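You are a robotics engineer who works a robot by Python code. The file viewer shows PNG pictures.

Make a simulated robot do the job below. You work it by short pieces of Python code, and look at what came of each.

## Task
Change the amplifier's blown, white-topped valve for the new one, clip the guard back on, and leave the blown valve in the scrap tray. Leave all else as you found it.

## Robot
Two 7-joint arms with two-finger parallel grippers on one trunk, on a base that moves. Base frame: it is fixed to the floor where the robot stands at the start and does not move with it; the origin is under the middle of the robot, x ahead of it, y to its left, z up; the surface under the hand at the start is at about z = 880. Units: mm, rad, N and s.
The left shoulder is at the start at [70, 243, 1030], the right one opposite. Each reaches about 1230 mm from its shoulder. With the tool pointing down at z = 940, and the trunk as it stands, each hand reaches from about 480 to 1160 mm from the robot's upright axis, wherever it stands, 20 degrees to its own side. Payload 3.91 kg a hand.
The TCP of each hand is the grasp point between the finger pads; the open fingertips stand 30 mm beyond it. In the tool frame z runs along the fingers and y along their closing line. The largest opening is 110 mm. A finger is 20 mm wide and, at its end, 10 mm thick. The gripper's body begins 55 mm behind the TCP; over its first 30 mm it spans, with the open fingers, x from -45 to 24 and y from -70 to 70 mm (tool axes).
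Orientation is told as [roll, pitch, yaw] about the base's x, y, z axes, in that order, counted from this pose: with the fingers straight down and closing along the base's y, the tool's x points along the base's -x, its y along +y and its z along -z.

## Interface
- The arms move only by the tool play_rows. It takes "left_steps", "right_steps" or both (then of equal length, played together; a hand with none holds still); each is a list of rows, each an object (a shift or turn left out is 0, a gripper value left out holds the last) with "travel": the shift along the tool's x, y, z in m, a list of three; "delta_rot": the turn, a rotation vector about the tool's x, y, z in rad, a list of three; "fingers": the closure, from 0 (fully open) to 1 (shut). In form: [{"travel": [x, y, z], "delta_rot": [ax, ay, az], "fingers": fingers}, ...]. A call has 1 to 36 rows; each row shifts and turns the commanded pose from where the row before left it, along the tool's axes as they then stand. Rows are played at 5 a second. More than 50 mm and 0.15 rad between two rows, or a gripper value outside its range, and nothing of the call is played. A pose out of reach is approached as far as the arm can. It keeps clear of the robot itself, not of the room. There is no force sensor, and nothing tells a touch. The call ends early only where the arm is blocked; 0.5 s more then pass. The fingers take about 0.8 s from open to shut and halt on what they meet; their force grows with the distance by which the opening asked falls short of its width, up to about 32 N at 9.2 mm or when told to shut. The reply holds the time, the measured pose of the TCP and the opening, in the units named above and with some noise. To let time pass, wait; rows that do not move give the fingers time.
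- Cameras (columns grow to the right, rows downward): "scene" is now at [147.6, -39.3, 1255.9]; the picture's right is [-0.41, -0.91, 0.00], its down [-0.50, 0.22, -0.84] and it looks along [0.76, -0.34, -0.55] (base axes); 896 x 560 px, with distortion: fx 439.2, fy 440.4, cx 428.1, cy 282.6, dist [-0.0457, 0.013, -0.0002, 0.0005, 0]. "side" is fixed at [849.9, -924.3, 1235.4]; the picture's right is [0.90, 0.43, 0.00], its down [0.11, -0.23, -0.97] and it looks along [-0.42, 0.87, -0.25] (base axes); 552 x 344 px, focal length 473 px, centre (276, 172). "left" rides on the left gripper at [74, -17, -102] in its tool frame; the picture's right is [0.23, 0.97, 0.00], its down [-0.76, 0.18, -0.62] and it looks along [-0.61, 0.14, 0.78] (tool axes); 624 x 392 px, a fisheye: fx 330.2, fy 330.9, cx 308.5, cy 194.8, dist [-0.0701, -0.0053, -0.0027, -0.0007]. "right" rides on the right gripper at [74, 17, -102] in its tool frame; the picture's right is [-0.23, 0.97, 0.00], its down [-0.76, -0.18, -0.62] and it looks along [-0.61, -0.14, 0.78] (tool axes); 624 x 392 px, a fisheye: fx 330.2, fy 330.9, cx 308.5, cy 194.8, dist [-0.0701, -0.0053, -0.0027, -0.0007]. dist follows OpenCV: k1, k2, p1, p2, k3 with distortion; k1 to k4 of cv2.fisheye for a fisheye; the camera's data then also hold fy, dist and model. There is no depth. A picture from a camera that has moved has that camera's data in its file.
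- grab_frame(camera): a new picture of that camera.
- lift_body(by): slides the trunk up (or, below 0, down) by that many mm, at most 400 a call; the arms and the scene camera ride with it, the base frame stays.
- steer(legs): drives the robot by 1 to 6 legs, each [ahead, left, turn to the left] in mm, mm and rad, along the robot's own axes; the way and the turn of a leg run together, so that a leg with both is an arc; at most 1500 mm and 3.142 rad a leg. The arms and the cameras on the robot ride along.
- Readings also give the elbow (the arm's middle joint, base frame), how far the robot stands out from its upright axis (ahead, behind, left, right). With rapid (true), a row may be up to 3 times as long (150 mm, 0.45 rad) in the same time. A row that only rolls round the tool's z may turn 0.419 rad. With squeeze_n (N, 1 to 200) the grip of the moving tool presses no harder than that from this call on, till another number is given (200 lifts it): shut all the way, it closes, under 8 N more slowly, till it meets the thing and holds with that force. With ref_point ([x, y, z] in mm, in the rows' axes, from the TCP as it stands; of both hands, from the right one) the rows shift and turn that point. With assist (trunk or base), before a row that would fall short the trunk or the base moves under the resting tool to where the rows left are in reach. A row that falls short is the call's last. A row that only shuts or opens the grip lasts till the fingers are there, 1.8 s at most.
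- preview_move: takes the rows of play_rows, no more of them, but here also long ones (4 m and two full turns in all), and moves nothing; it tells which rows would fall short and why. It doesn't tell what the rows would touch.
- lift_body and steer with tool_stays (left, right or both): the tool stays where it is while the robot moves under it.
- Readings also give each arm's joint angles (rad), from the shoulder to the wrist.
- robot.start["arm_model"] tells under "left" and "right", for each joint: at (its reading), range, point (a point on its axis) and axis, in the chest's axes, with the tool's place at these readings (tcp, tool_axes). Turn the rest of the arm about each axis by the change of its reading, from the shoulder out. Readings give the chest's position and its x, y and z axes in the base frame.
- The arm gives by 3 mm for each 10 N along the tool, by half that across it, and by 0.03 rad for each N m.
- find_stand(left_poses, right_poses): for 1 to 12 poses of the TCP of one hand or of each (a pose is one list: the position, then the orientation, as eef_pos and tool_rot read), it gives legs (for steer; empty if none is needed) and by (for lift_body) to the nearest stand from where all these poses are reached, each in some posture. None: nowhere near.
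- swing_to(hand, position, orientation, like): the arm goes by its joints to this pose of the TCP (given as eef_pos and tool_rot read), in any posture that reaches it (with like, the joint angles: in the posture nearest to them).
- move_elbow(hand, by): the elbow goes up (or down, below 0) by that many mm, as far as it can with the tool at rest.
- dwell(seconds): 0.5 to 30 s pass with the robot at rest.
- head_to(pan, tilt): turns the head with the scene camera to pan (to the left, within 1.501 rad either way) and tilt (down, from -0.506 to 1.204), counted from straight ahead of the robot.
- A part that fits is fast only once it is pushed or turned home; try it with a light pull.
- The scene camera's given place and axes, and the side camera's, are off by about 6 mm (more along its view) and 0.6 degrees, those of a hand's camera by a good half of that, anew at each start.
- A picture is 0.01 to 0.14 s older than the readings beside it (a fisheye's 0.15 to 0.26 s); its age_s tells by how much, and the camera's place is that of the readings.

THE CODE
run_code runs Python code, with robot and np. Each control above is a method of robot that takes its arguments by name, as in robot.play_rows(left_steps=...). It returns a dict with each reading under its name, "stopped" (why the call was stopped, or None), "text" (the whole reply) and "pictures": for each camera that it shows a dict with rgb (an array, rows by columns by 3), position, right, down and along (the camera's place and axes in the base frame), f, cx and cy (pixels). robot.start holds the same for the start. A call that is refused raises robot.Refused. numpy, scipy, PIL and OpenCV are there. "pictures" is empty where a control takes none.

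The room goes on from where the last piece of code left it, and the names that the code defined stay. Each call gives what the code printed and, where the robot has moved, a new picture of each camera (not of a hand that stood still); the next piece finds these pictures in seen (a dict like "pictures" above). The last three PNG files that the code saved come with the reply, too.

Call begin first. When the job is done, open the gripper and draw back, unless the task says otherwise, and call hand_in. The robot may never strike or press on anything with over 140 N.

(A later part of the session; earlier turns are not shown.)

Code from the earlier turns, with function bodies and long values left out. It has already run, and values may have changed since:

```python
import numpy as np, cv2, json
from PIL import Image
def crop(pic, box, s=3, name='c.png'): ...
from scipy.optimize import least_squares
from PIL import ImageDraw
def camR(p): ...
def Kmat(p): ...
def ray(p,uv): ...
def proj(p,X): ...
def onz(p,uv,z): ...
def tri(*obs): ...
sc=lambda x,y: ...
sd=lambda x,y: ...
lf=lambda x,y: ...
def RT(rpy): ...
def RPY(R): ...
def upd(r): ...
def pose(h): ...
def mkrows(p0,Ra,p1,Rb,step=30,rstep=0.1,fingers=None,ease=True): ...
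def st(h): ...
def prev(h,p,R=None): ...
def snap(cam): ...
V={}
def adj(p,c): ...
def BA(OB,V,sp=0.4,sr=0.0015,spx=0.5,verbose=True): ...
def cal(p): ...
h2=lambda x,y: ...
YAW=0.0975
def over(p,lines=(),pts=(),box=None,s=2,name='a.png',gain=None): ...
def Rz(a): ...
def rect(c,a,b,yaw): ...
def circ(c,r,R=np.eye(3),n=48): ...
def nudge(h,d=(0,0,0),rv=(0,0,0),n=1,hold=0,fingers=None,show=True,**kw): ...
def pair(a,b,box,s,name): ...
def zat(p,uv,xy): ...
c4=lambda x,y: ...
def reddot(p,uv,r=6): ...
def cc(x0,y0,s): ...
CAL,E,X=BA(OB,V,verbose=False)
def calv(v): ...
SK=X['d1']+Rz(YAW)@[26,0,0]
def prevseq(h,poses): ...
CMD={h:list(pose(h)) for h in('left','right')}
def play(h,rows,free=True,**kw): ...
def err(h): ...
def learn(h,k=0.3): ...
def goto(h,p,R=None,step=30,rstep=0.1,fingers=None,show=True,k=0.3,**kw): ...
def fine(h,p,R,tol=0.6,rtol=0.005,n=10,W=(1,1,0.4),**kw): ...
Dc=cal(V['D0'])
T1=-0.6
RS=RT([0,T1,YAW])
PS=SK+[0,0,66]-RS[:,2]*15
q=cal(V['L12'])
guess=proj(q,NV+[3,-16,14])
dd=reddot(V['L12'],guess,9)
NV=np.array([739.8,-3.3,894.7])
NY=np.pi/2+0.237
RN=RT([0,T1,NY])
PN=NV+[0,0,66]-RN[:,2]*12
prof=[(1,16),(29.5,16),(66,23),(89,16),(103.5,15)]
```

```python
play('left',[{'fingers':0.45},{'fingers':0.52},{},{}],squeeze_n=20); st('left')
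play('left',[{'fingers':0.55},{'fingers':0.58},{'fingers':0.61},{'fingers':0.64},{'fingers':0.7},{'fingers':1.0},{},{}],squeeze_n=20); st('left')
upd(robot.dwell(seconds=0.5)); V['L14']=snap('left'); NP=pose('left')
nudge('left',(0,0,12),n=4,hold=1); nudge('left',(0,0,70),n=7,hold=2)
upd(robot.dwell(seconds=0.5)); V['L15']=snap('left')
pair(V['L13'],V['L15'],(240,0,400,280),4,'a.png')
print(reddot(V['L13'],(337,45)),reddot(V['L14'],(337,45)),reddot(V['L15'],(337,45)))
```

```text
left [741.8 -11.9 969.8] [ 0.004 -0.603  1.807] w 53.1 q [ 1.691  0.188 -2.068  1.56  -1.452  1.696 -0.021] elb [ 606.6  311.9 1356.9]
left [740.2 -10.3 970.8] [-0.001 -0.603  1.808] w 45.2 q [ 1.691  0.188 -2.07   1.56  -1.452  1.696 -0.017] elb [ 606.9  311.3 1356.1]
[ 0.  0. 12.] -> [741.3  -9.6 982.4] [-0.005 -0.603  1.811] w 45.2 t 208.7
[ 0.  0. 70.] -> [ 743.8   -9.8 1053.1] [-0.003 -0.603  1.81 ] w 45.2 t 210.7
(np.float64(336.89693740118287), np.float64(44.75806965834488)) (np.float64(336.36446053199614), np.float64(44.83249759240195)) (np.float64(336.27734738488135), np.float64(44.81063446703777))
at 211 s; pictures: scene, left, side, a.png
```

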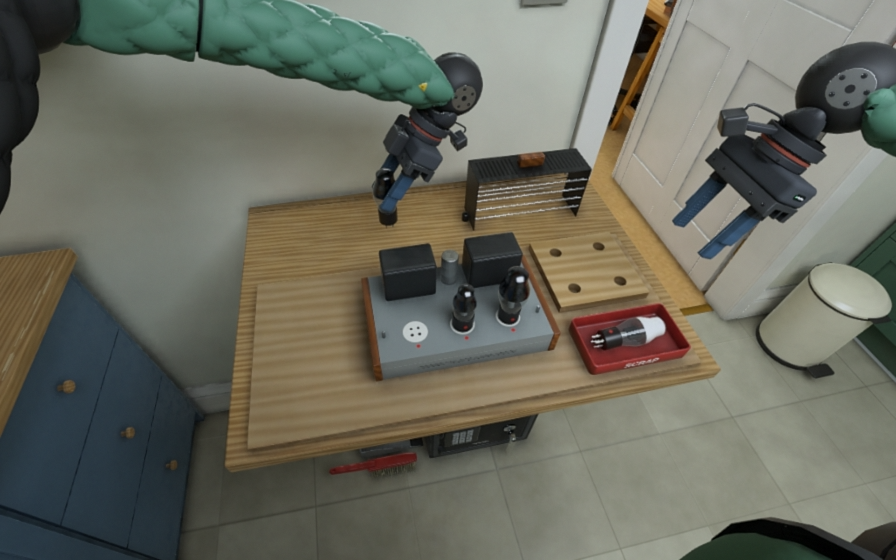

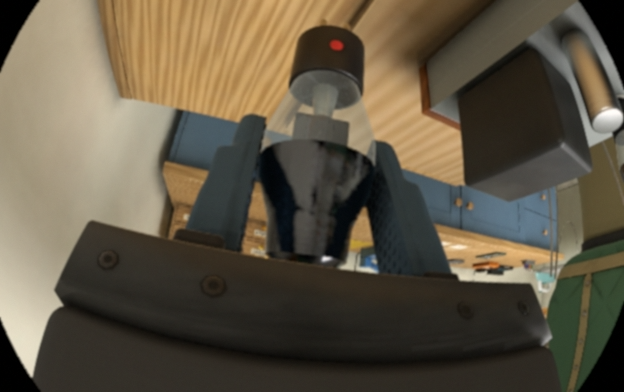

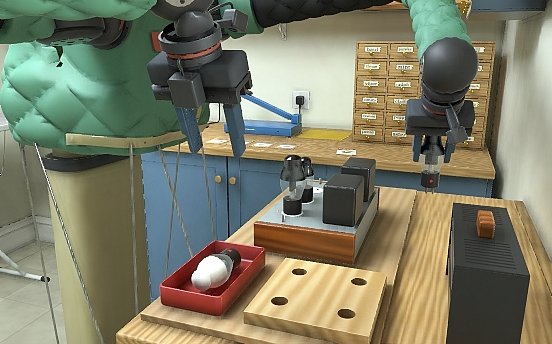

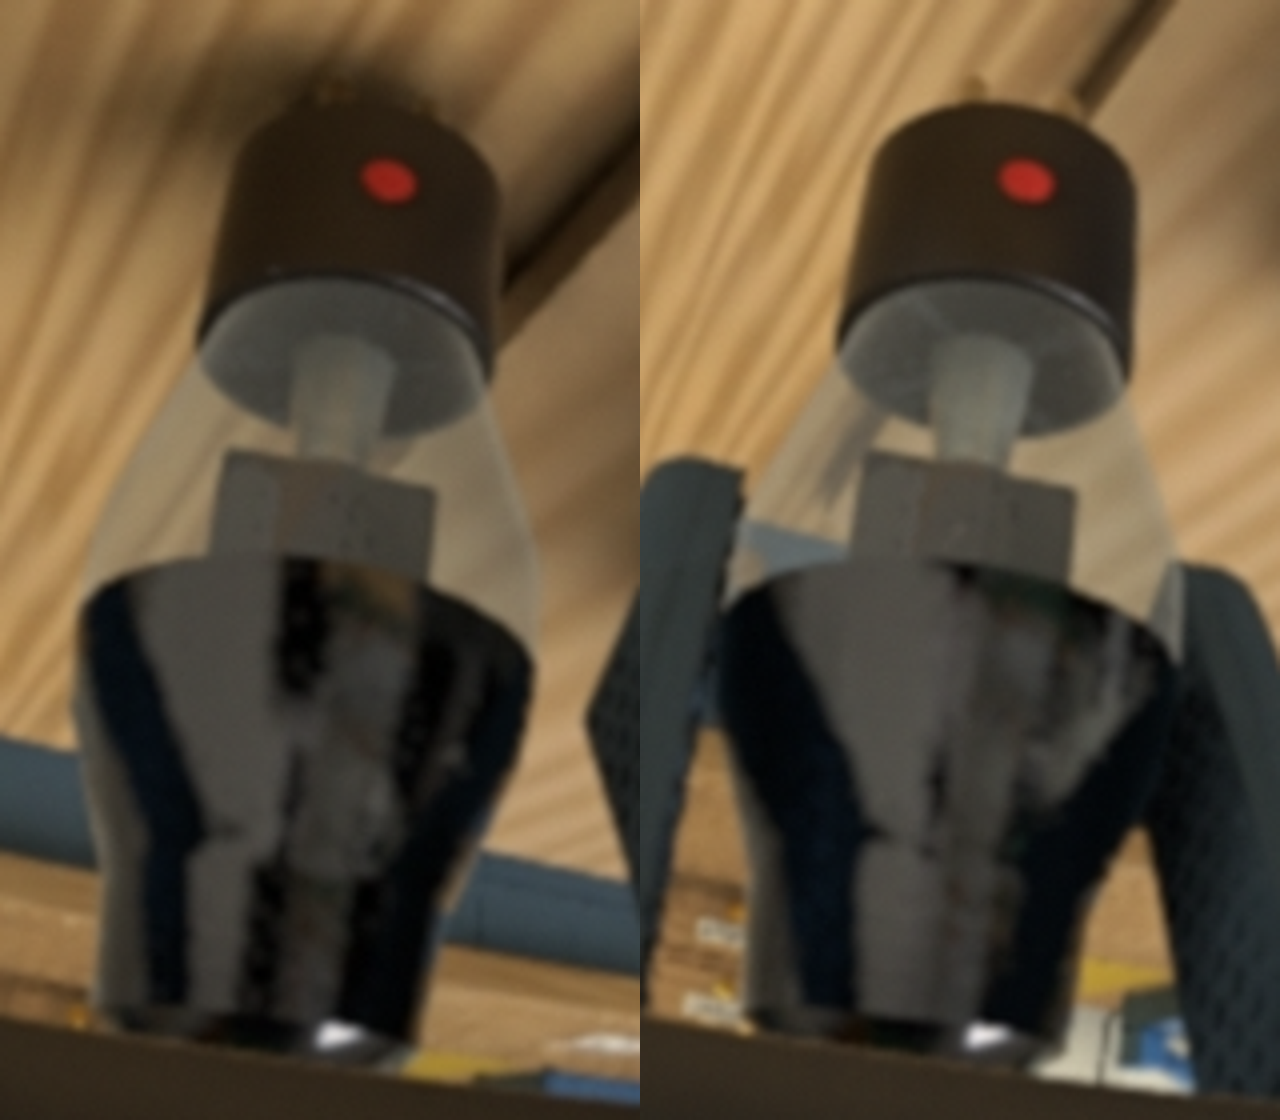

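```python
from scipy.ndimage import map_coordinates, gaussian_filter
def gray(p): return (p['rgb'].astype(float)/255).mean(2)
def edge_along(g,u0,n,rng=4,sign=1):
    t=np.arange(-rng,rng+.01,0.1); pts=u0[None]+t[:,None]*n[None]
    v=map_coordinates(g,[pts[:,1],pts[:,0]],order=3,mode='nearest'); dv=np.gradient(v)*sign
    w=np.clip(dv-0.5*dv.max(),0,None); return u0+n*(w*t).sum()/w.sum(), dv.max()*10
def intool(p):
    # camera in tool frame (calibrated)
    q=cal(p); q=dict(q); R=p['tR'].T
    for k in('right','down','along'): q[k]=R@q[k]
    q['position']=R@(q['position']-p['tp']); return q
def place(qt,tp,tR):
    q=dict(qt)
    for k in('right','down','along'): q[k]=tR@qt[k]
    q['position']=tR@qt['position']+tp; return q
def side_edges(q,c,r,zs):
    o=q['position']; d=o[:2]-c[:2]; L=np.linalg.norm(d); a=np.arctan2(d[1],d[0]); b=np.arccos(r/L)
    return [np.array([[c[0]+r*np.cos(a+s*b),c[1]+r*np.sin(a+s*b),c[2]+z] for z in zs]) for s in(-1,1)]
def fitbase(p,q,c,r=16.2):
    g=gaussian_filter(gray(p),0.5); zs=np.arange(4,24,2.); obs=[]
    e=side_edges(q,c,r,zs); u=[proj(q,x) for x in e]
    for s in(0,1):
        for i in range(len(zs)):
            n=u[s][i]-u[1-s][i]; n/=np.linalg.norm(n); obs.append((s,edge_along(g,u[s][i],n)[0]))
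    az=[]
    for s in(0,1):
        az.append([np.arctan2(*ray(q,uv)[1][1::-1]) for k,uv in obs if k==s])
    az=np.array(az); return az.mean(1),az.std(1)
q=cal(V['L14']); q=dict(q,rgb=V['L15']['rgb'])
az,sd_=fitbase(V['L15'],q,NV+[-0.8,0,0]); print(az,sd_)
dot=onz(q,reddot(V['L15'],(337,45)),908.86); print('dot',dot)
am=az.mean(); u=np.array([np.cos(am),np.sin(am)]); o=q['position'][:2]
t=(dot[:2]-o)@u; lat=np.cross(np.r_[u,0],np.r_[dot[:2]-o,0])[2]; RD=16.3
axis=o+u*(t+np.sqrt(RD**2-lat**2)); print('axis',axis,'radius',np.linalg.norm(axis-o)*np.sin(abs(az[0]-az[1])/2))
dd=axis-dot[:2]; VY=np.arctan2(dd[1],dd[0]); print('valve yaw',VY,'tool yaw',RPY(NP[1]))
pl=cc(240,0,4); a_=onz(q,pl(228,450),940); b_=onz(q,pl(435,490),940); print('plate',a_,b_,np.arctan2(*(b_-a_)[1::-1])-np.pi/2)
# same for the old valve, seated (right camera)
qo=cal(V['R8']); azo,sdo=fitbase(V['R13'],dict(qo,rgb=V['R13']['rgb']),SK); print(azo,sdo)
azo,sdo=fitbase(V['R8'],qo,SK); print(azo,sdo)
do=onz(qo,reddot(V['R8'],(276,48)),962.0); am=azo.mean(); u=np.array([np.cos(am),np.sin(am)]); o=qo['position'][:2]
t=(do[:2]-o)@u; lat=np.cross(np.r_[u,0],np.r_[do[:2]-o,0])[2]; axo=o+u*(t+np.sqrt(RD**2-lat**2)); print(do,axo,np.arctan2(*(axo-do[:2])[::-1]))
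pr=cc(150,0,4); a_=onz(qo,pr(470,487),993); b_=onz(qo,pr(665,447),993); print('plate old',a_,b_,np.arctan2(*(b_-a_)[1::-1])-np.pi/2)
goto('left',[743,-10,1175],RN,step=20)
goto('left',PS+[0,0,150],RS,step=20,rstep=0.09); upd(robot.dwell(seconds=0.5)); V['L16']=snap('left')
print(reddot(V['L16'],(337,45)))
```

```text
[2.107 1.829] [0.001 0.001]
dot [743.075 -18.737 908.86 ]
axis [739.053  -2.941] radius 16.823688266575846
valve yaw 1.8201305198245445 tool yaw [-0.001 -0.603  1.808]
plate [750.493  -3.302 940.   ] [729.332  -9.484 940.   ] -4.4281368602188245
[ 0.065 -0.177] [0.001 0.001]
[ 0.064 -0.174] [0.001 0.001]
[495.288 -33.859 962.   ] [511.527 -32.44 ] 0.08718049782324969
plate old [507.162 -43.104 993.   ] [505.661 -21.163 993.   ] 0.06833223366450158
left [ 742.   -10.6 1174.8] [-0.005 -0.603  1.81 ] w 45.2 q [ 1.993  0.202 -2.065  1.62  -1.213  1.775 -0.096] elb [ 565.1  321.7 1514.8]
   err [-1.  -0.6 -0.2] [ 3.888 -3.299 -0.626]
left [ 507.7  -33.8 1174.9] [ 0.005 -0.6    0.101] w 45.2 q [ 2.124  0.321 -1.955  2.442 -1.88   1.405 -0.897] elb [ 523.6  381.2 1574.2]
   err [ 1.953 -1.114 -1.303] [4.106 0.409 6.323]
(np.float64(336.0496077248038), np.float64(44.839273942713895))
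at 219 s; pictures: scene, left, side
```

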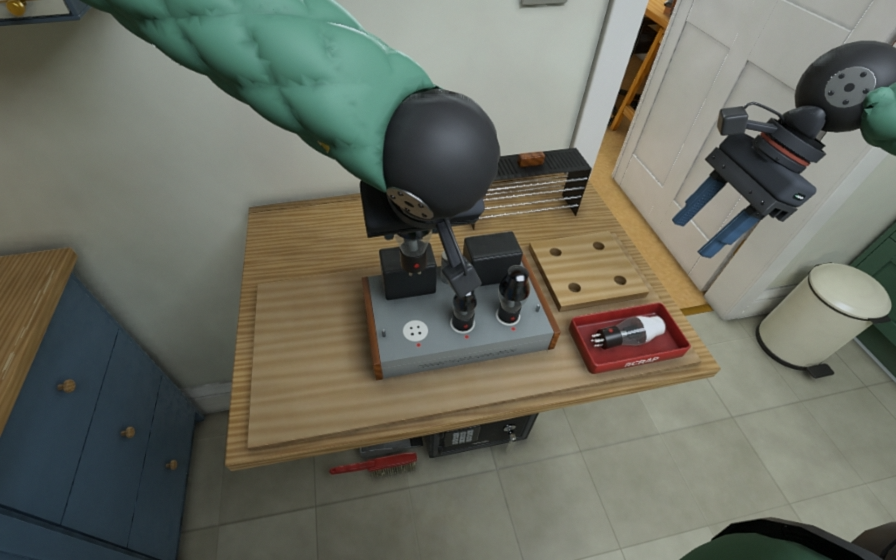

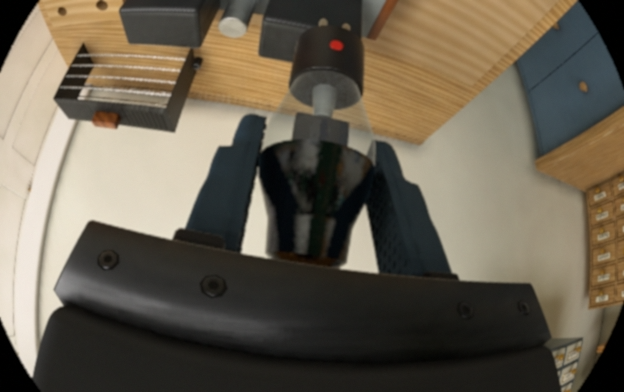

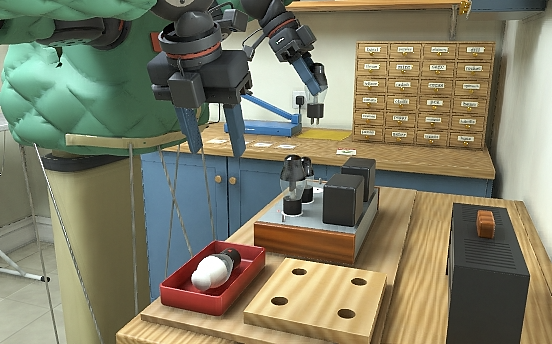

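```python
for v in('R7','R8','R9'):
    qq=cal(V[v]); d_=reddot(V[v],(275,48),9); print(v,d_,proj(qq,X['v1']),onz(qq,d_,962),V[v]['position'],V[v]['tp'],V[v]['along'],intool(V[v])['position'],intool(V[v])['along'])
for v in('L13','L14','L15','L16'):
    print(v,intool(V[v])['position'],intool(V[v])['along'])
# valve frame in the tool
VR=NP[1].T@Rz(VY); VP=NP[1].T@(np.r_[axis,894.66]-NP[0])
def toolfor(c,yaw): 
    R=Rz(yaw)@VR.T; return np.array(c)-R@VP,R
def valve_now(): 
    p,R=pose('left'); return p+R@VP,R@VR
p_,R_=toolfor(SK+[0,0,40],YAW); print(p_,RPY(R_))
goto('left',p_,R_,step=12); upd(robot.dwell(seconds=0.5)); V['L17']=snap('left'); print(valve_now()[0])
crop(V['L16'],(280,0,380,80),10,'a.png'); crop(V['L17'],(280,0,380,80),10,'b.png')
```

```text
R7 (np.float64(274.4595521054247), np.float64(48.46069918503996)) [275.322  48.954] [497.513 -33.786 962.   ] [ 382.9  -27.3 1057.2] [ 505.6  -33.1 1025.6] [ 0.973 -0.048 -0.227] [  75.934   22.081 -105.043] [-0.608 -0.139  0.781]
R8 (np.float64(276.29685723146906), np.float64(48.61015196939936)) [278.031  51.876] [495.283 -33.863 962.   ] [ 381.   -28.7 1056.9] [ 505.7  -33.2 1025.4] [ 0.973 -0.041 -0.229] [  77.842   21.47  -106.083] [-0.609 -0.137  0.781]
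R9 (np.float64(276.12565087593435), np.float64(48.407488833861755)) [275.891  30.531] [512.317 -35.546 962.   ] [ 383.   -29.  1069.5] [ 504.1  -33.  1035.6] [ 0.973 -0.043 -0.229] [  73.701   20.698 -105.639] [-0.61  -0.139  0.78 ]
L13 [ 69.028 -19.194 -97.877] [-0.605  0.146  0.783]
L14 [ 69.596 -20.062 -97.197] [-0.607  0.145  0.781]
L15 [ 69.266 -18.512 -96.657] [-0.606  0.145  0.782]
L16 [ 70.269 -18.497 -99.217] [-0.607  0.142  0.782]
[ 506.728  -31.883 1063.963] [-0.001 -0.603  0.085]
left [ 506.3  -31.9 1063.8] [ 0.001 -0.604  0.088] w 45.2 q [ 1.962  0.248 -2.115  2.433 -2.143  1.403 -0.766] elb [ 568.2  345.7 1493.5]
   err [-0.428 -0.017 -0.163] [ 1.727 -0.854  3.766]
[513.924 -31.852 987.667]
at 223 s; pictures: scene, left, side, a.png, b.png
```

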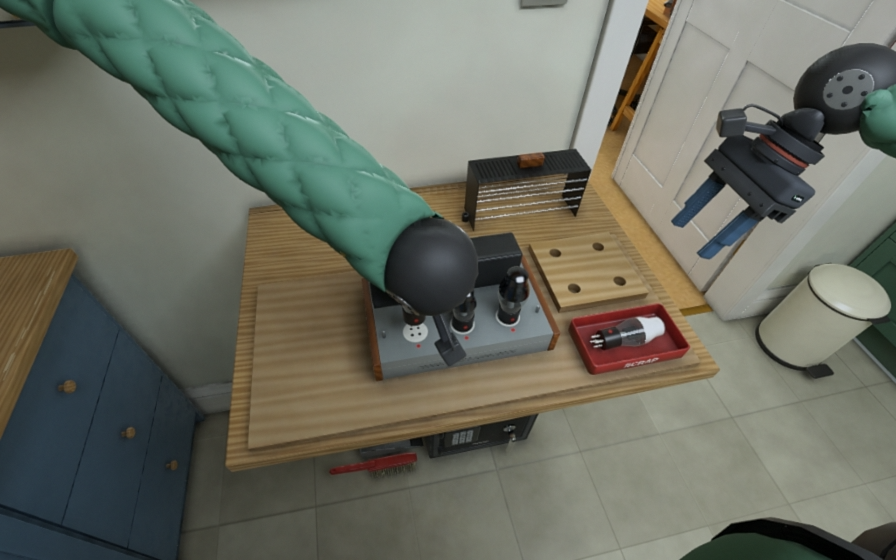

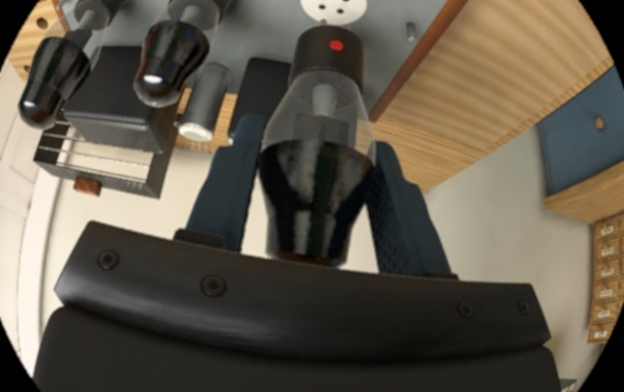

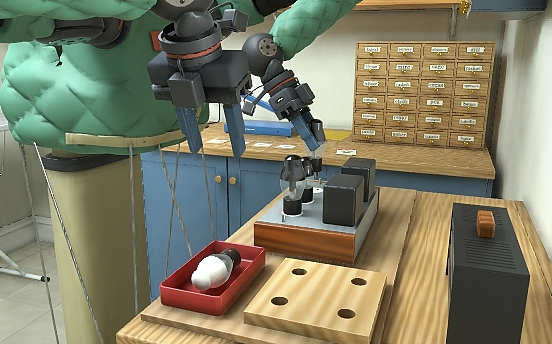

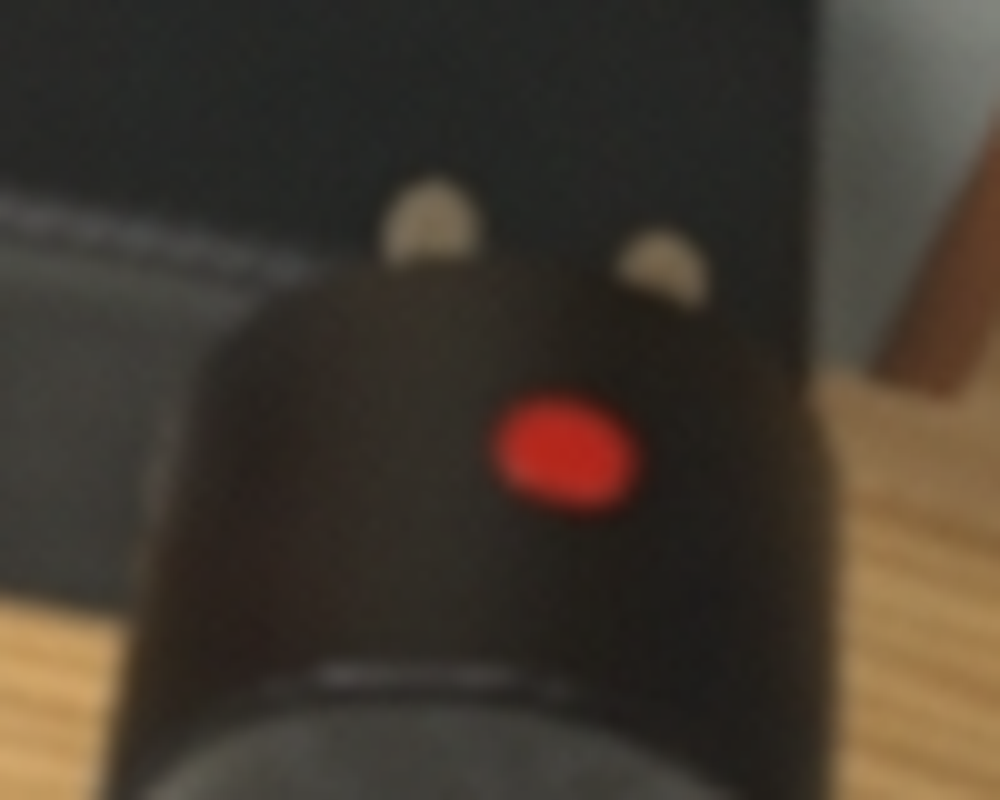

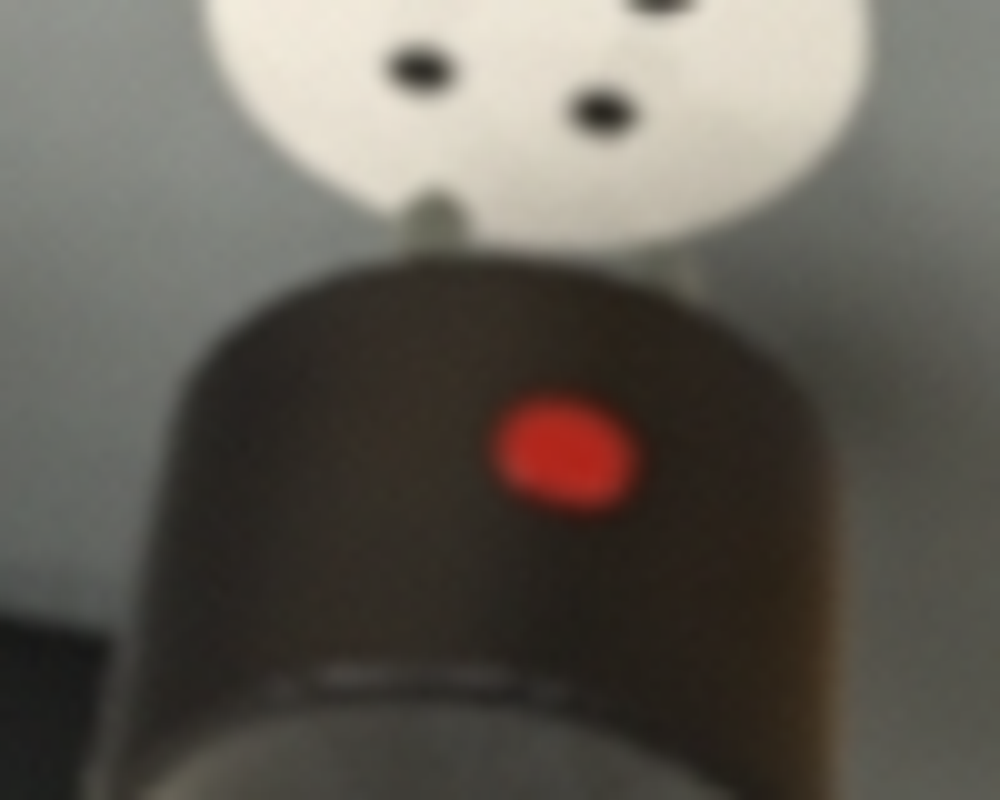

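```python
p_,R_=toolfor(SK+[0,0,23],YAW)
goto('left',p_,R_,step=5); upd(robot.dwell(seconds=0.6)); V['L18']=snap('left'); print(valve_now()[0])
V['S18']=snap('scene'); V['D18']=snap('side')
over(cal(V['L18']),[circ(SK,19.5)],pts=[X['d1'],X['d2'],X['pL']],box=(280,0,380,80),s=10,name='a.png')
crop(V['S18'],(380,290,460,360),10,'b.png'); crop(V['D18'],(290,140,350,205),12,'c.png')
```

```text
left [ 506.9  -31.4 1047.7] [-0.001 -0.604  0.088] w 45.2 q [ 1.934  0.237 -2.135  2.421 -2.175  1.407 -0.754] elb [ 574.3  338.8 1482.3]
   err [0.172 0.483 0.737] [ 0.087 -0.996  2.631]
[514.524 -31.352 971.667]
at 225 s; pictures: scene, left, side, a.png, b.png, c.png
```

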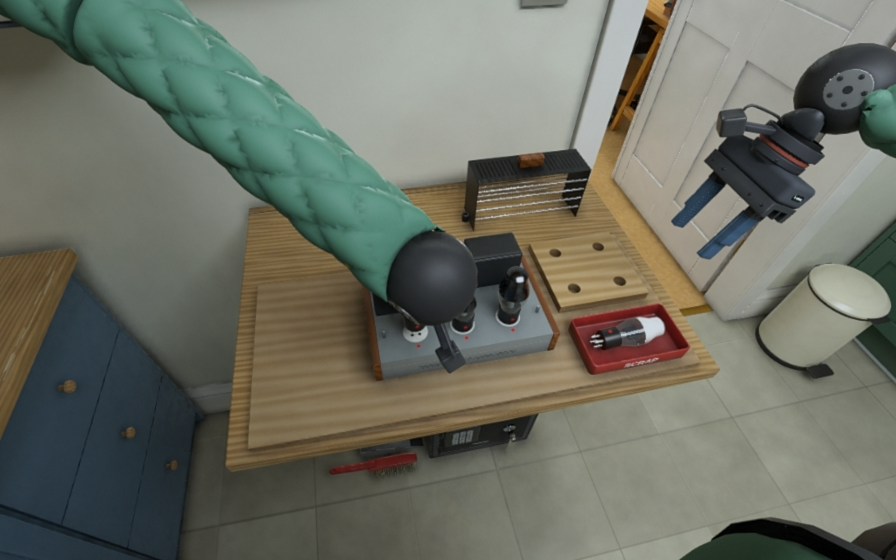

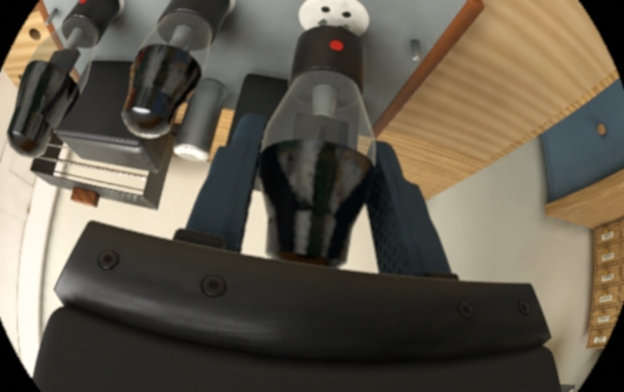

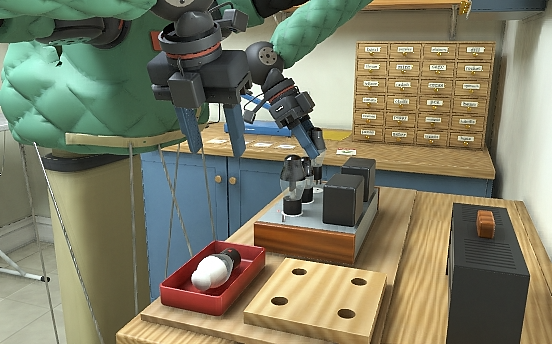

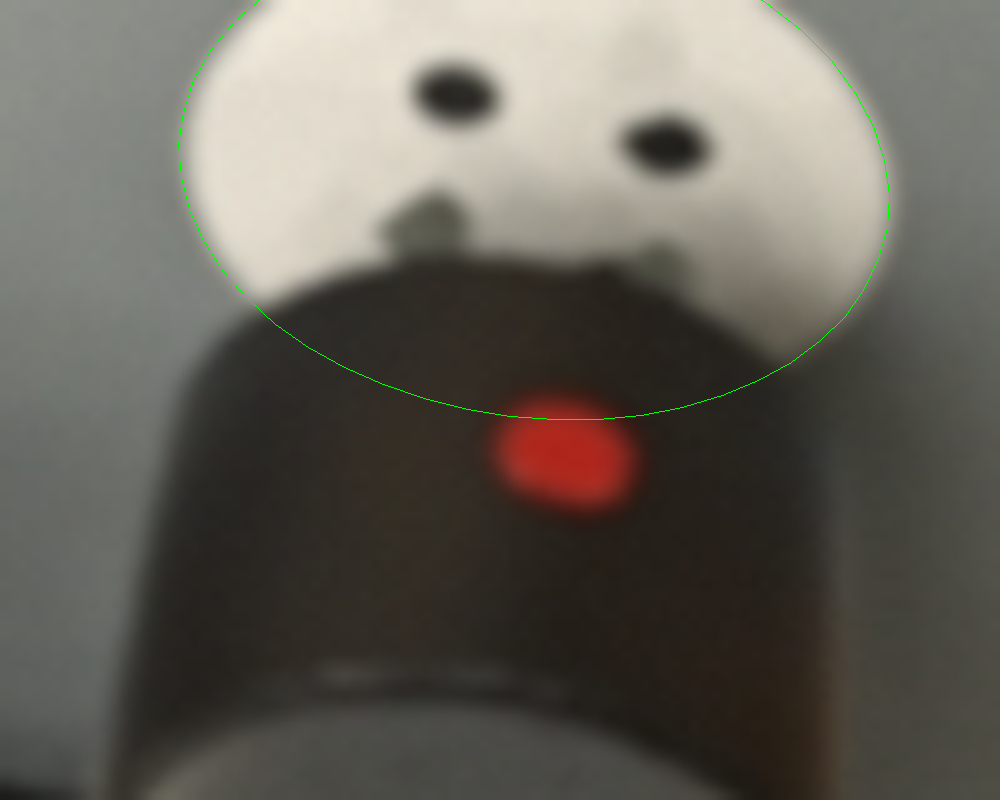

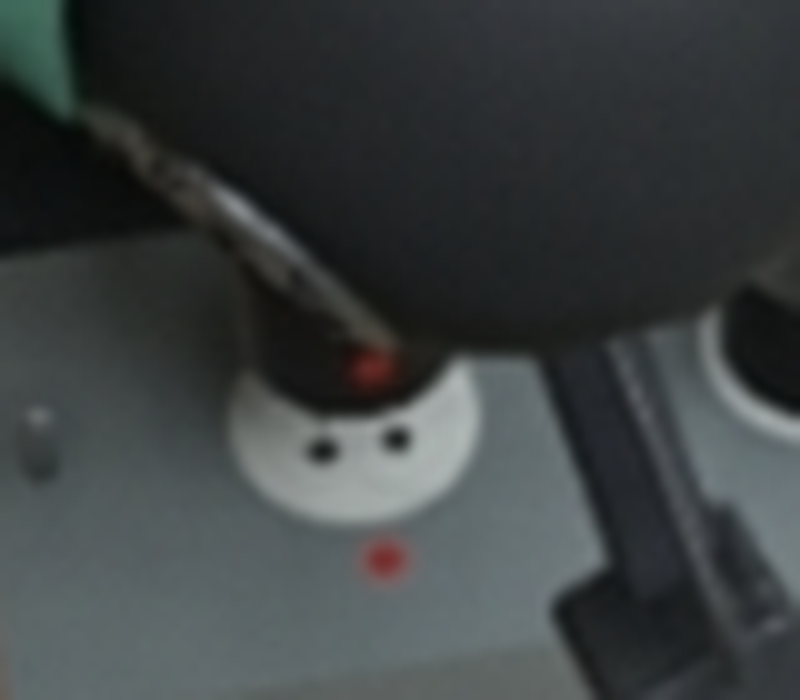

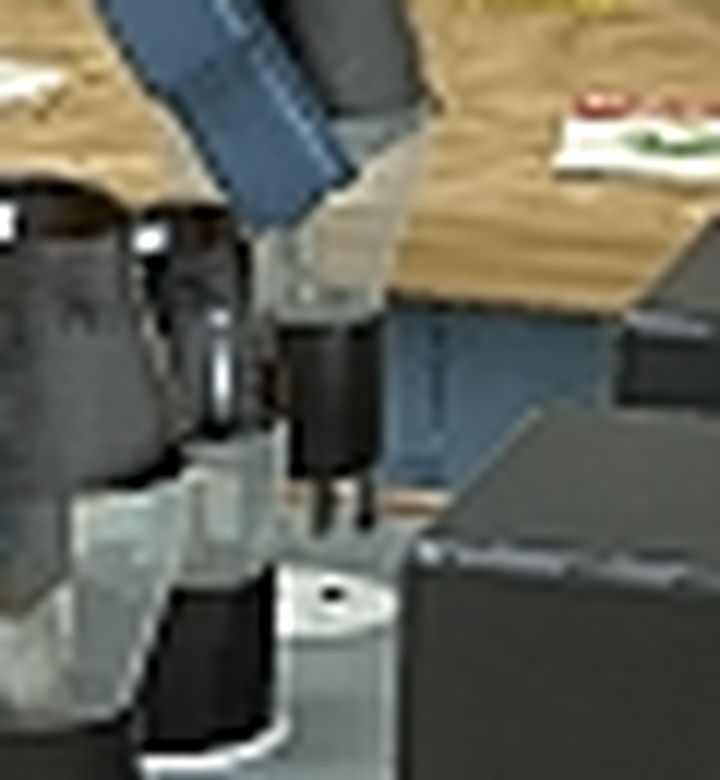

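```python
def darkblob(p,uv,r=6,fr=0.4):
    g=gray(p); u,v=uv
    for _ in range(3):
        u0,v0=int(round(u)),int(round(v)); y0=max(0,v0-r+1); x0=u0-r
        w=g[y0:v0+r,x0:u0+r+1]; bg=np.median(np.r_[w[0],w[-1],w[:,0],w[:,-1]]); w=np.clip(bg-w-fr*(bg-w.min()),0,None)
        yy,xx=np.mgrid[y0:y0+w.shape[0],x0:x0+w.shape[1]]; u,v=(w*xx).sum()/w.sum(),(w*yy).sum()/w.sum()
    return np.array([u,v])
ct=cc(280,0,10)
# pin tip circles from L16
g=gaussian_filter(V['L16']['rgb'][...,0].astype(float)/255,0.3); PIN=[]
for c0 in (ct(432,228),ct(661,277)):
    pts=[]
    for a in np.radians(np.linspace(-165,5,18)):
        n=np.array([np.cos(a),np.sin(a)]); pts.append(edge_along(g,np.array(c0)+4.7*n,n,2.5,-1)[0])
    pts=np.array(pts); s=least_squares(lambda x:np.linalg.norm(pts-x[:2],axis=1)-x[2],[*c0,4.7]); PIN.append(s.x[:2]); print(s.x,np.std(s.fun))
H=[darkblob(V['L18'],ct(456,95)),darkblob(V['L18'],ct(667,146))]; print(H)
q=cal(V['L18']); Hw=[onz(q,h,948.0) for h in H]; print('holes',Hw,[Rz(-YAW)@(h-SK) for h in Hw],np.linalg.norm(Hw[0]-Hw[1]),np.arctan2(*(Hw[1]-Hw[0])[1::-1])-np.pi/2)
zt=valve_now()[0][2]-12.4
for z in (zt-1,zt,zt+1):
    Pw=[onz(q,h,z) for h in PIN]; print('pins',z,Pw,np.linalg.norm(Pw[0]-Pw[1]),np.arctan2(*(Pw[1]-Pw[0])[1::-1])-np.pi/2,'offset',np.mean(Pw,0)-np.mean(Hw,0))
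q=cal(V['L17']); print([Rz(-YAW)@(onz(q,darkblob(V['L17'],u,5),948)-SK) for u in (ct(420,70),ct(603,112))])
# old valve reference in right camera
q=cal(V['R9']); print([Rz(-YAW)@(onz(q,cc(200,0,4)(*u),948)-SK) for u in ((269,119),(354,98))])
```

```text
[322.744  22.242   4.308] 0.0873005169452295
[345.605  27.363   4.326] 0.06232264592027465
[array([325.137,   9.115]), array([346.225,  14.231])]
holes [array([509.115, -37.891, 948.   ]), array([508.008, -26.3  , 948.   ])] [array([-5.624, -5.508,  0.177]), array([-5.598,  6.136,  0.177])] 11.644235673303744 0.09525135981558708
pins 958.2674607149017 [array([510.407, -37.739, 958.267]), array([508.977, -25.697, 958.267])] 12.126914560419264 0.11821024801125235 offset [ 1.13   0.377 10.267]
pins 959.2674607149017 [array([509.524, -37.916, 959.267]), array([508.105, -25.967, 959.267])] 12.033296482445676 0.11821024801125013 offset [ 0.253  0.154 11.267]
pins 960.2674607149017 [array([508.641, -38.093, 960.267]), array([507.233, -26.237, 960.267])] 11.939678404472096 0.11821024801124747 offset [-0.625 -0.07  12.267]
[array([ 6.972, -6.179,  0.177]), array([6.983, 5.042, 0.177])]
[array([-4.271, -6.853,  0.177]), array([-4.221,  4.879,  0.177])]
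at 225 s; pictures: none, as the robot has not moved
```

```python
def rad(p,q,c):
    az,s=fitbase(p,q,c); return np.linalg.norm(c[:2]-q['position'][:2])*np.sin(abs(az[0]-az[1])/2),s
print('old L9',rad(V['L9'],calv('L9'),SK),'old R7',rad(V['R7'],cal(V['R7']),SK),'old R13',rad(V['R13'],cal(V['R7']),SK+[0,0.3,0]))
c=valve_now()[0]; print('new L18',rad(V['L18'],cal(V['L18']),c))
q=cal(V['R7']); pr=cc(150,0,4)
g=gaussian_filter(V['R13']['rgb'][...,1].astype(float)/255,0.3); PO_=[]
for c0 in (pr(465,114),pr(553,92)):
    pts=[]
    for a in np.radians(np.linspace(-175,-5,18)):
        n=np.array([np.cos(a),np.sin(a)]); pts.append(edge_along(g,np.array(c0)+3.8*n,n,2.0,-1)[0])
    pts=np.array(pts); s=least_squares(lambda x:np.linalg.norm(pts-x[:2],axis=1)-x[2],[*c0,4.]); PO_.append(s.x[:2]); print(s.x,np.std(s.fun))
Pw=[onz(q,h,947.8-12.4) for h in PO_]; print([Rz(-YAW)@(h-SK) for h in Pw],np.linalg.norm(Pw[0]-Pw[1]),np.arctan2(*(Pw[1]-Pw[0])[::-1][1:])-np.pi/2)
# side camera: pins and base against the socket
Dq=cal(V['D18'])
over(Dq,[circ(SK,19.5),circ(c+[0,0,0.5],16.3),circ(c+[0,0,29],16.3)],pts=[c+Rz(YAW)@[a,b,-14.4] for a in(-5.6,5.8) for b in(-5.8,5.8)],box=(300,155,340,200),s=20,name='a.png')
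over(Dq|{'rgb':V['D_g2']['rgb']},[circ(SK,19.5),circ(SK+[0,0,0.5],16.3),circ(SK+[0,0,29],16.3)],box=(300,155,340,200),s=20,name='b.png')
```

```text
old L9 (np.float64(16.248267990404376), array([0.002, 0.001])) old R7 (np.float64(16.107135080267557), array([0.001, 0.001])) old R13 (np.float64(16.367809222792932), array([0.001, 0.   ]))
new L18 (np.float64(16.58641726589728), array([0.001, 0.001]))
[266.304  32.661   6.811] 0.41844544611120194
[287.477  24.458   4.566] 0.25415733251321526
[array([ -0.795,  -6.599, -12.423]), array([ -3.065,   5.852, -12.423])] 12.656340631689273 0.277857538405343
at 225 s; pictures: a.png, b.png
```

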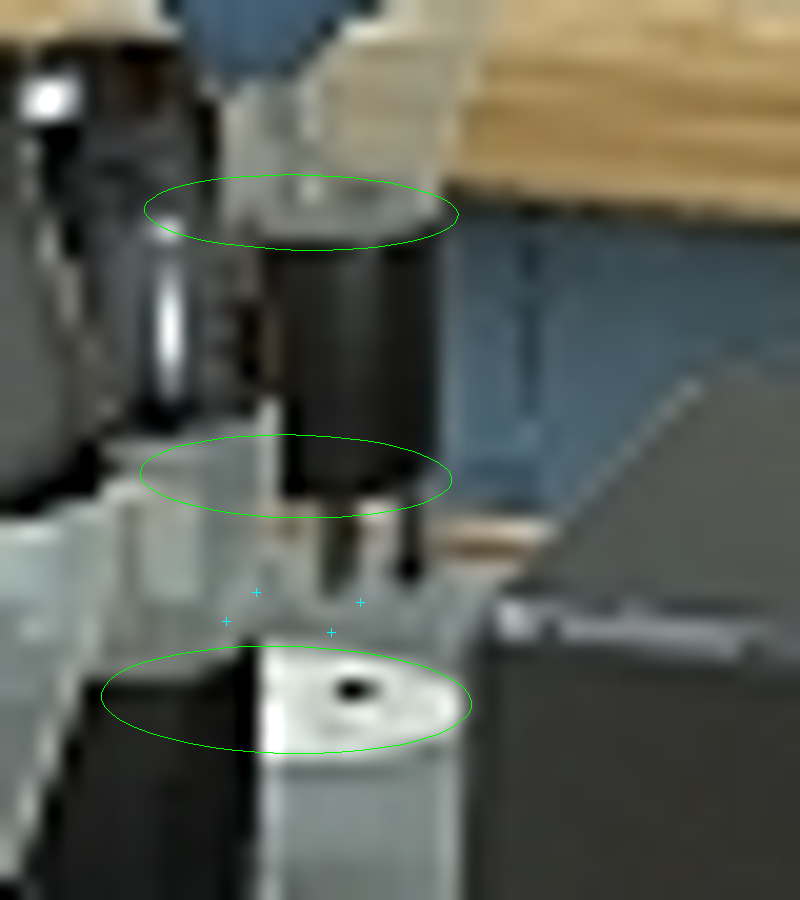

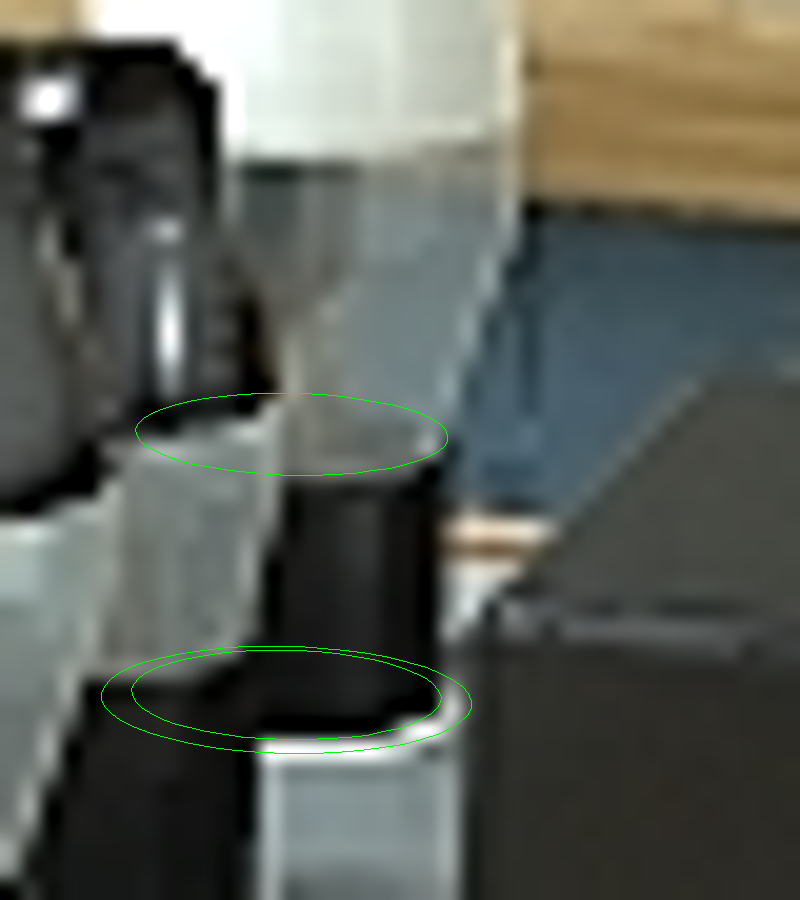

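```python
q18=cal(V['L18']); RHO=[np.linalg.norm(onz(q18,h,zt+1.5)-q18['position']) for h in PIN]; print(RHO)
DOT0=np.array(reddot(V['L18'],(336,45),9))
def measure(name=None,wait=True):
    if wait: upd(robot.dwell(seconds=0.5))
    p=snap('left'); q=cal(p); sh=np.array(reddot(p,(336,45),9))-DOT0
    Pw=[q['position']+ray(q,h+sh)[1]*r for h,r in zip(PIN,RHO)]
    gs=[proj(q,h) for h in Hw]
    print('tcp',p['tp'],RPY(p['tR']),'dot shift',sh,'pins(cam)',np.mean(Pw,0)-np.mean(Hw,0),'hole pred',np.array(gs).ravel(),'err',err('left')[:3])
    return p,q,Pw
def show(ps,name='a.png',box=(300,0,370,56),s=10):
    ims=[]
    for p in ps:
        im=Image.fromarray(p['rgb']).crop(box); im=im.resize((im.width*s,im.height*s),Image.BICUBIC); d=ImageDraw.Draw(im)
        for h in PIN:
            u,v=(h+.5-np.array(box[:2]))*s; d.line([u-5,v,u+5,v],fill=(0,255,255)); d.line([u,v-5,u,v+5],fill=(0,255,255))
        ims.append(im)
    n=min(2,len(ims)); o=Image.new('RGB',(ims[0].width*n,ims[0].height*((len(ims)+1)//2)))
    for i,im in enumerate(ims): o.paste(im,((i%2)*im.width,(i//2)*im.height))
    o.save(name)
Rt=Rz(-0.012)@pose('left')[1]; pt=pose('left')[0]+[1.0,0.2,-7.5]
goto('left',pt,Rt,step=3)
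p1,q1,Pw=measure()
Hh=[darkblob(p1,proj(q1,h),4) for h in Hw]; print(Hh,[onz(q1,h,948) for h in Hh],Pw)
show([V['L18'],p1])
```

```text
[np.float64(170.9650165706487), np.float64(172.0097668406637)]
left [ 506.6  -32.4 1041.4] [ 0.    -0.602  0.077] w 45.2 q [ 1.923  0.237 -2.147  2.417 -2.194  1.403 -0.757] elb [ 576.5  339.1 1474.9]
   err [-1.4 -1.2  1.1] [0.668 2.057 1.567]
tcp [ 506.6  -32.4 1041.3] [-0.    -0.602  0.077] dot shift [0.003 0.014] pins(cam) [-1.568  0.441  5.636] hole pred [322.371  17.346 344.079  22.388] err [-0.98 -0.84  0.67]
[array([323.009,  16.063]), array([344.612,  21.152])] [array([508.066, -37.871, 948.   ]), array([507.007, -26.368, 948.   ])] [array([507.649, -37.565, 953.623]), array([506.339, -25.744, 953.648])]
at 227 s; pictures: scene, left, side, a.png
```

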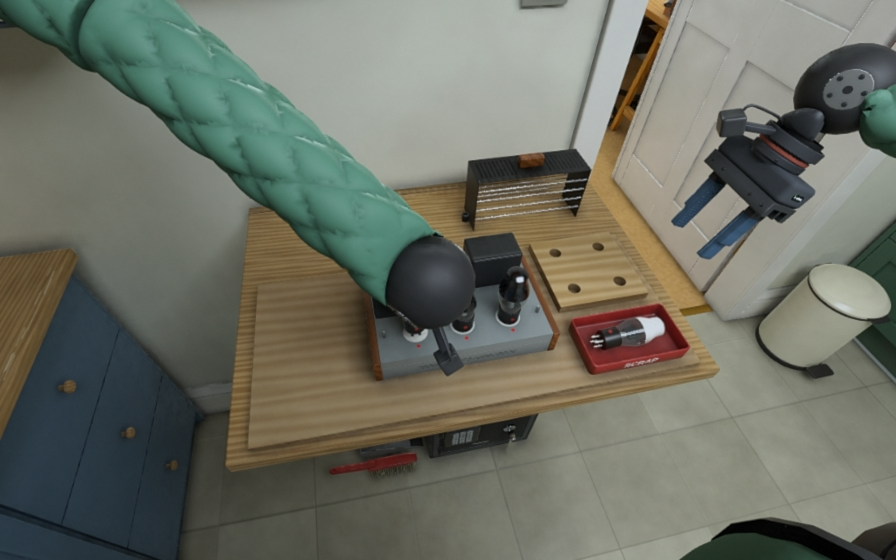

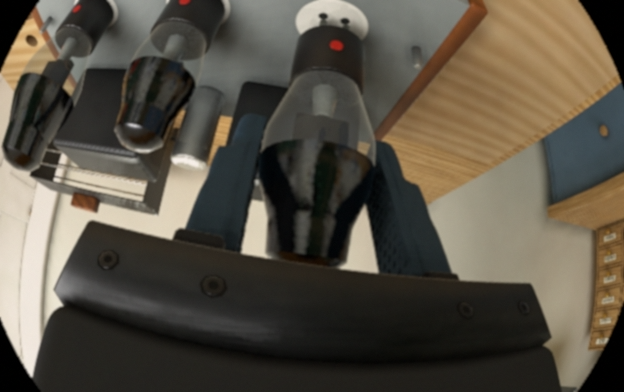

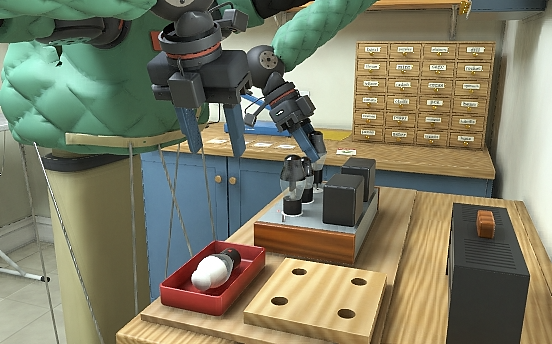

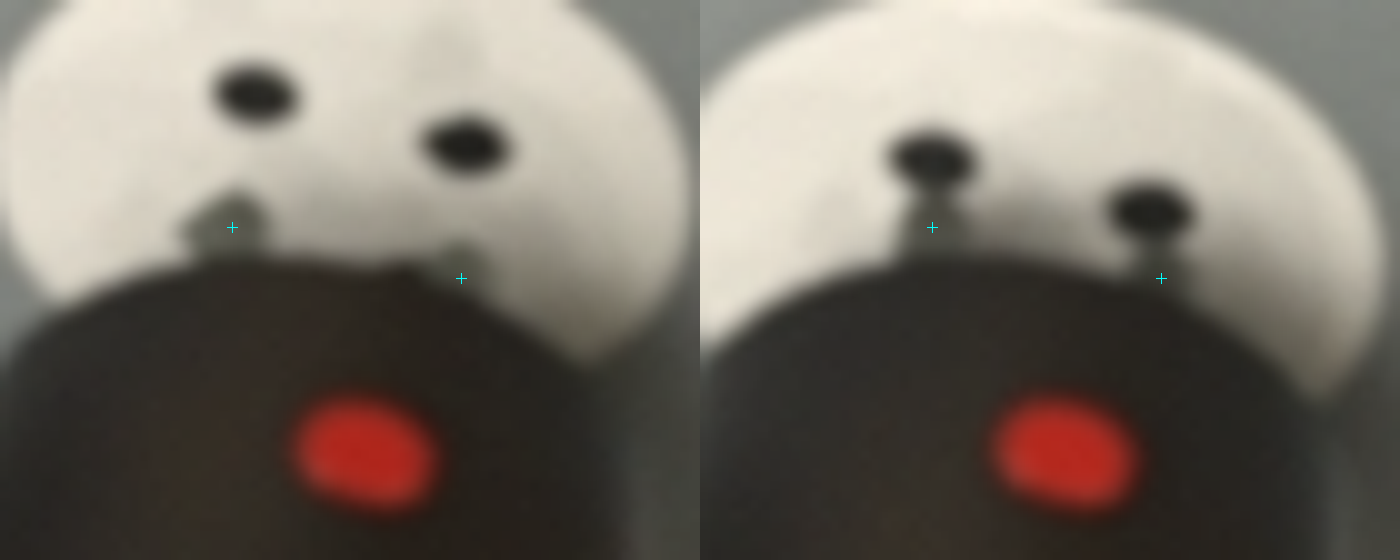

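```python
nudge('left',(0.0,-0.5,-1.5),hold=1); p2,q2,Pw=measure()
nudge('left',(0,0,-2.0),hold=1); p3,q3,Pw=measure()
show([p2,p3])
```

```text
[ 0.  -0.5 -1.5] -> [ 507.5  -32.2 1038.1] [ 0.    -0.602  0.077] w 45.2 t 227.3
tcp [ 507.4  -32.2 1038.2] [-0.    -0.602  0.077] dot shift [-0.019  0.027] pins(cam) [-0.9    0.06   5.675] hole pred [323.452  16.662 345.193  21.763] err [-0.182 -0.139 -0.93 ]
[ 0.  0. -2.] -> [ 507.6  -31.5 1036.3] [ 0.    -0.602  0.077] w 45.2 t 228.5
tcp [ 507.7  -31.5 1036.4] [-0.    -0.602  0.077] dot shift [0.028 0.044] pins(cam) [-1.042 -0.572  4.348] hole pred [324.321  18.735 346.142  23.857] err [ 0.116  0.562 -0.73 ]
at 229 s; pictures: scene, left, side, a.png
```

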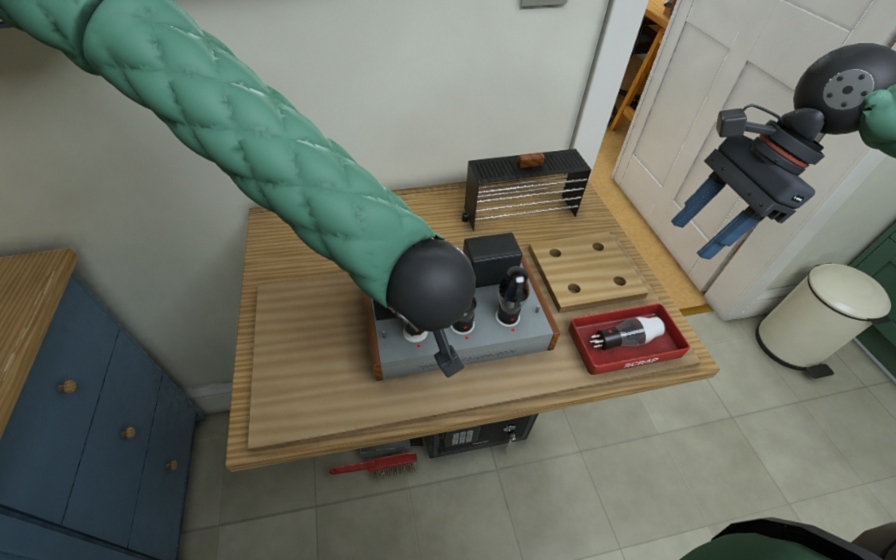

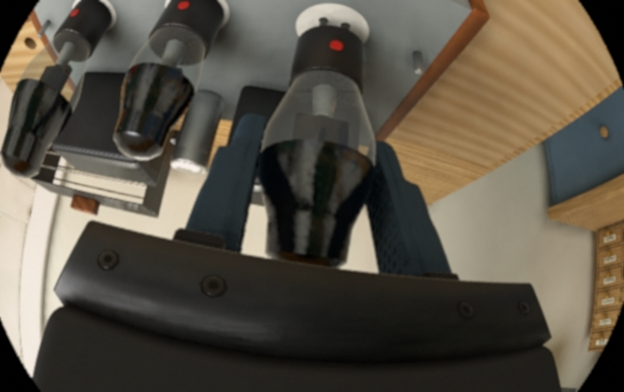

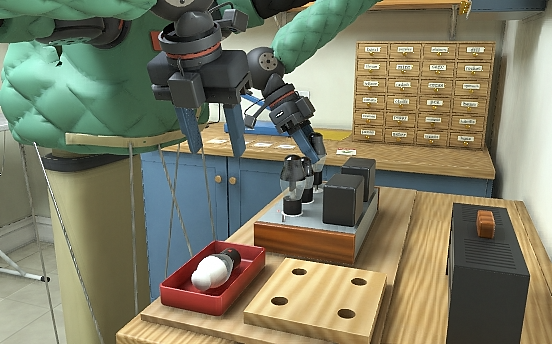

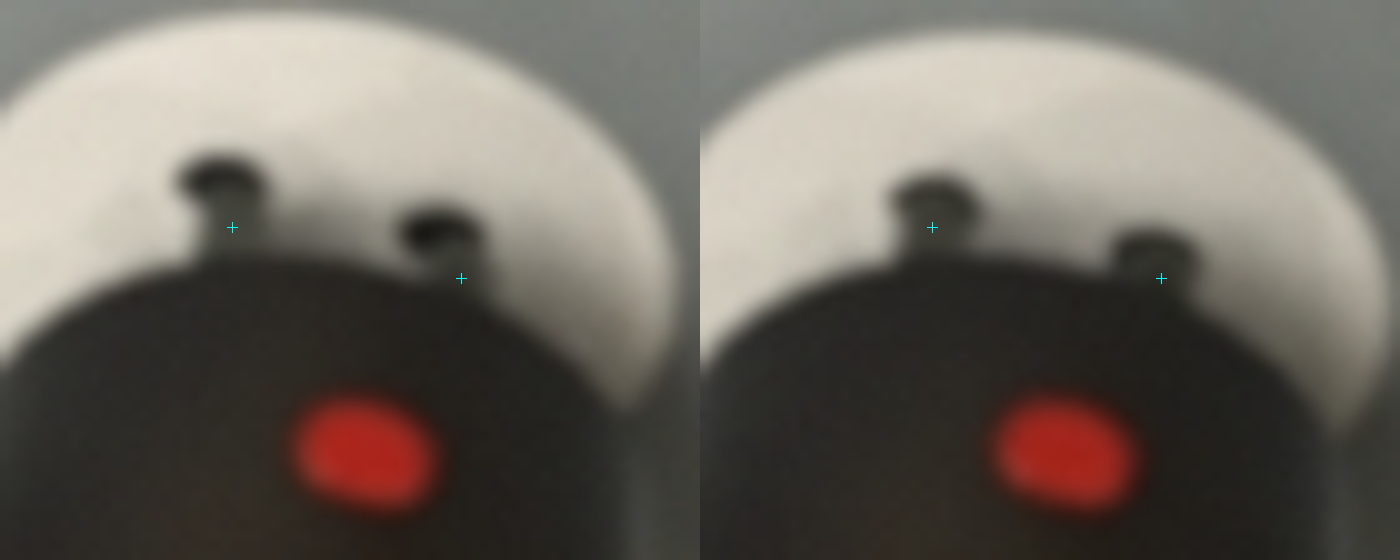

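```python
nudge('left',(0,0,-2.0),hold=1); p4,q4,Pw=measure()
nudge('left',(0,0,-2.0),hold=1); p5,q5,Pw=measure()
show([p4,p5])
```

```text
[ 0.  0. -2.] -> [ 507.1  -32.8 1035.4] [ 0.    -0.602  0.077] w 45.2 t 229.6
tcp [ 507.   -32.8 1035.5] [-0.    -0.602  0.077] dot shift [0.019 0.077] pins(cam) [ 0.304 -0.894  0.005] hole pred [324.905  22.361 347.194  27.647] err [-0.587 -0.737  0.37 ]
[ 0.  0. -2.] -> [ 507.9  -32.2 1035.1] [-0.001 -0.604  0.076] w 45.2 t 230.6
tcp [ 508.   -32.2 1034.9] [-0.    -0.602  0.076] dot shift [-0.091  0.144] pins(cam) [-0.36   0.399 -0.773] hole pred [321.804  23.526 344.184  28.671] err [ 0.41  -0.136  1.77 ]
at 231 s; pictures: scene, left, side, a.png
```

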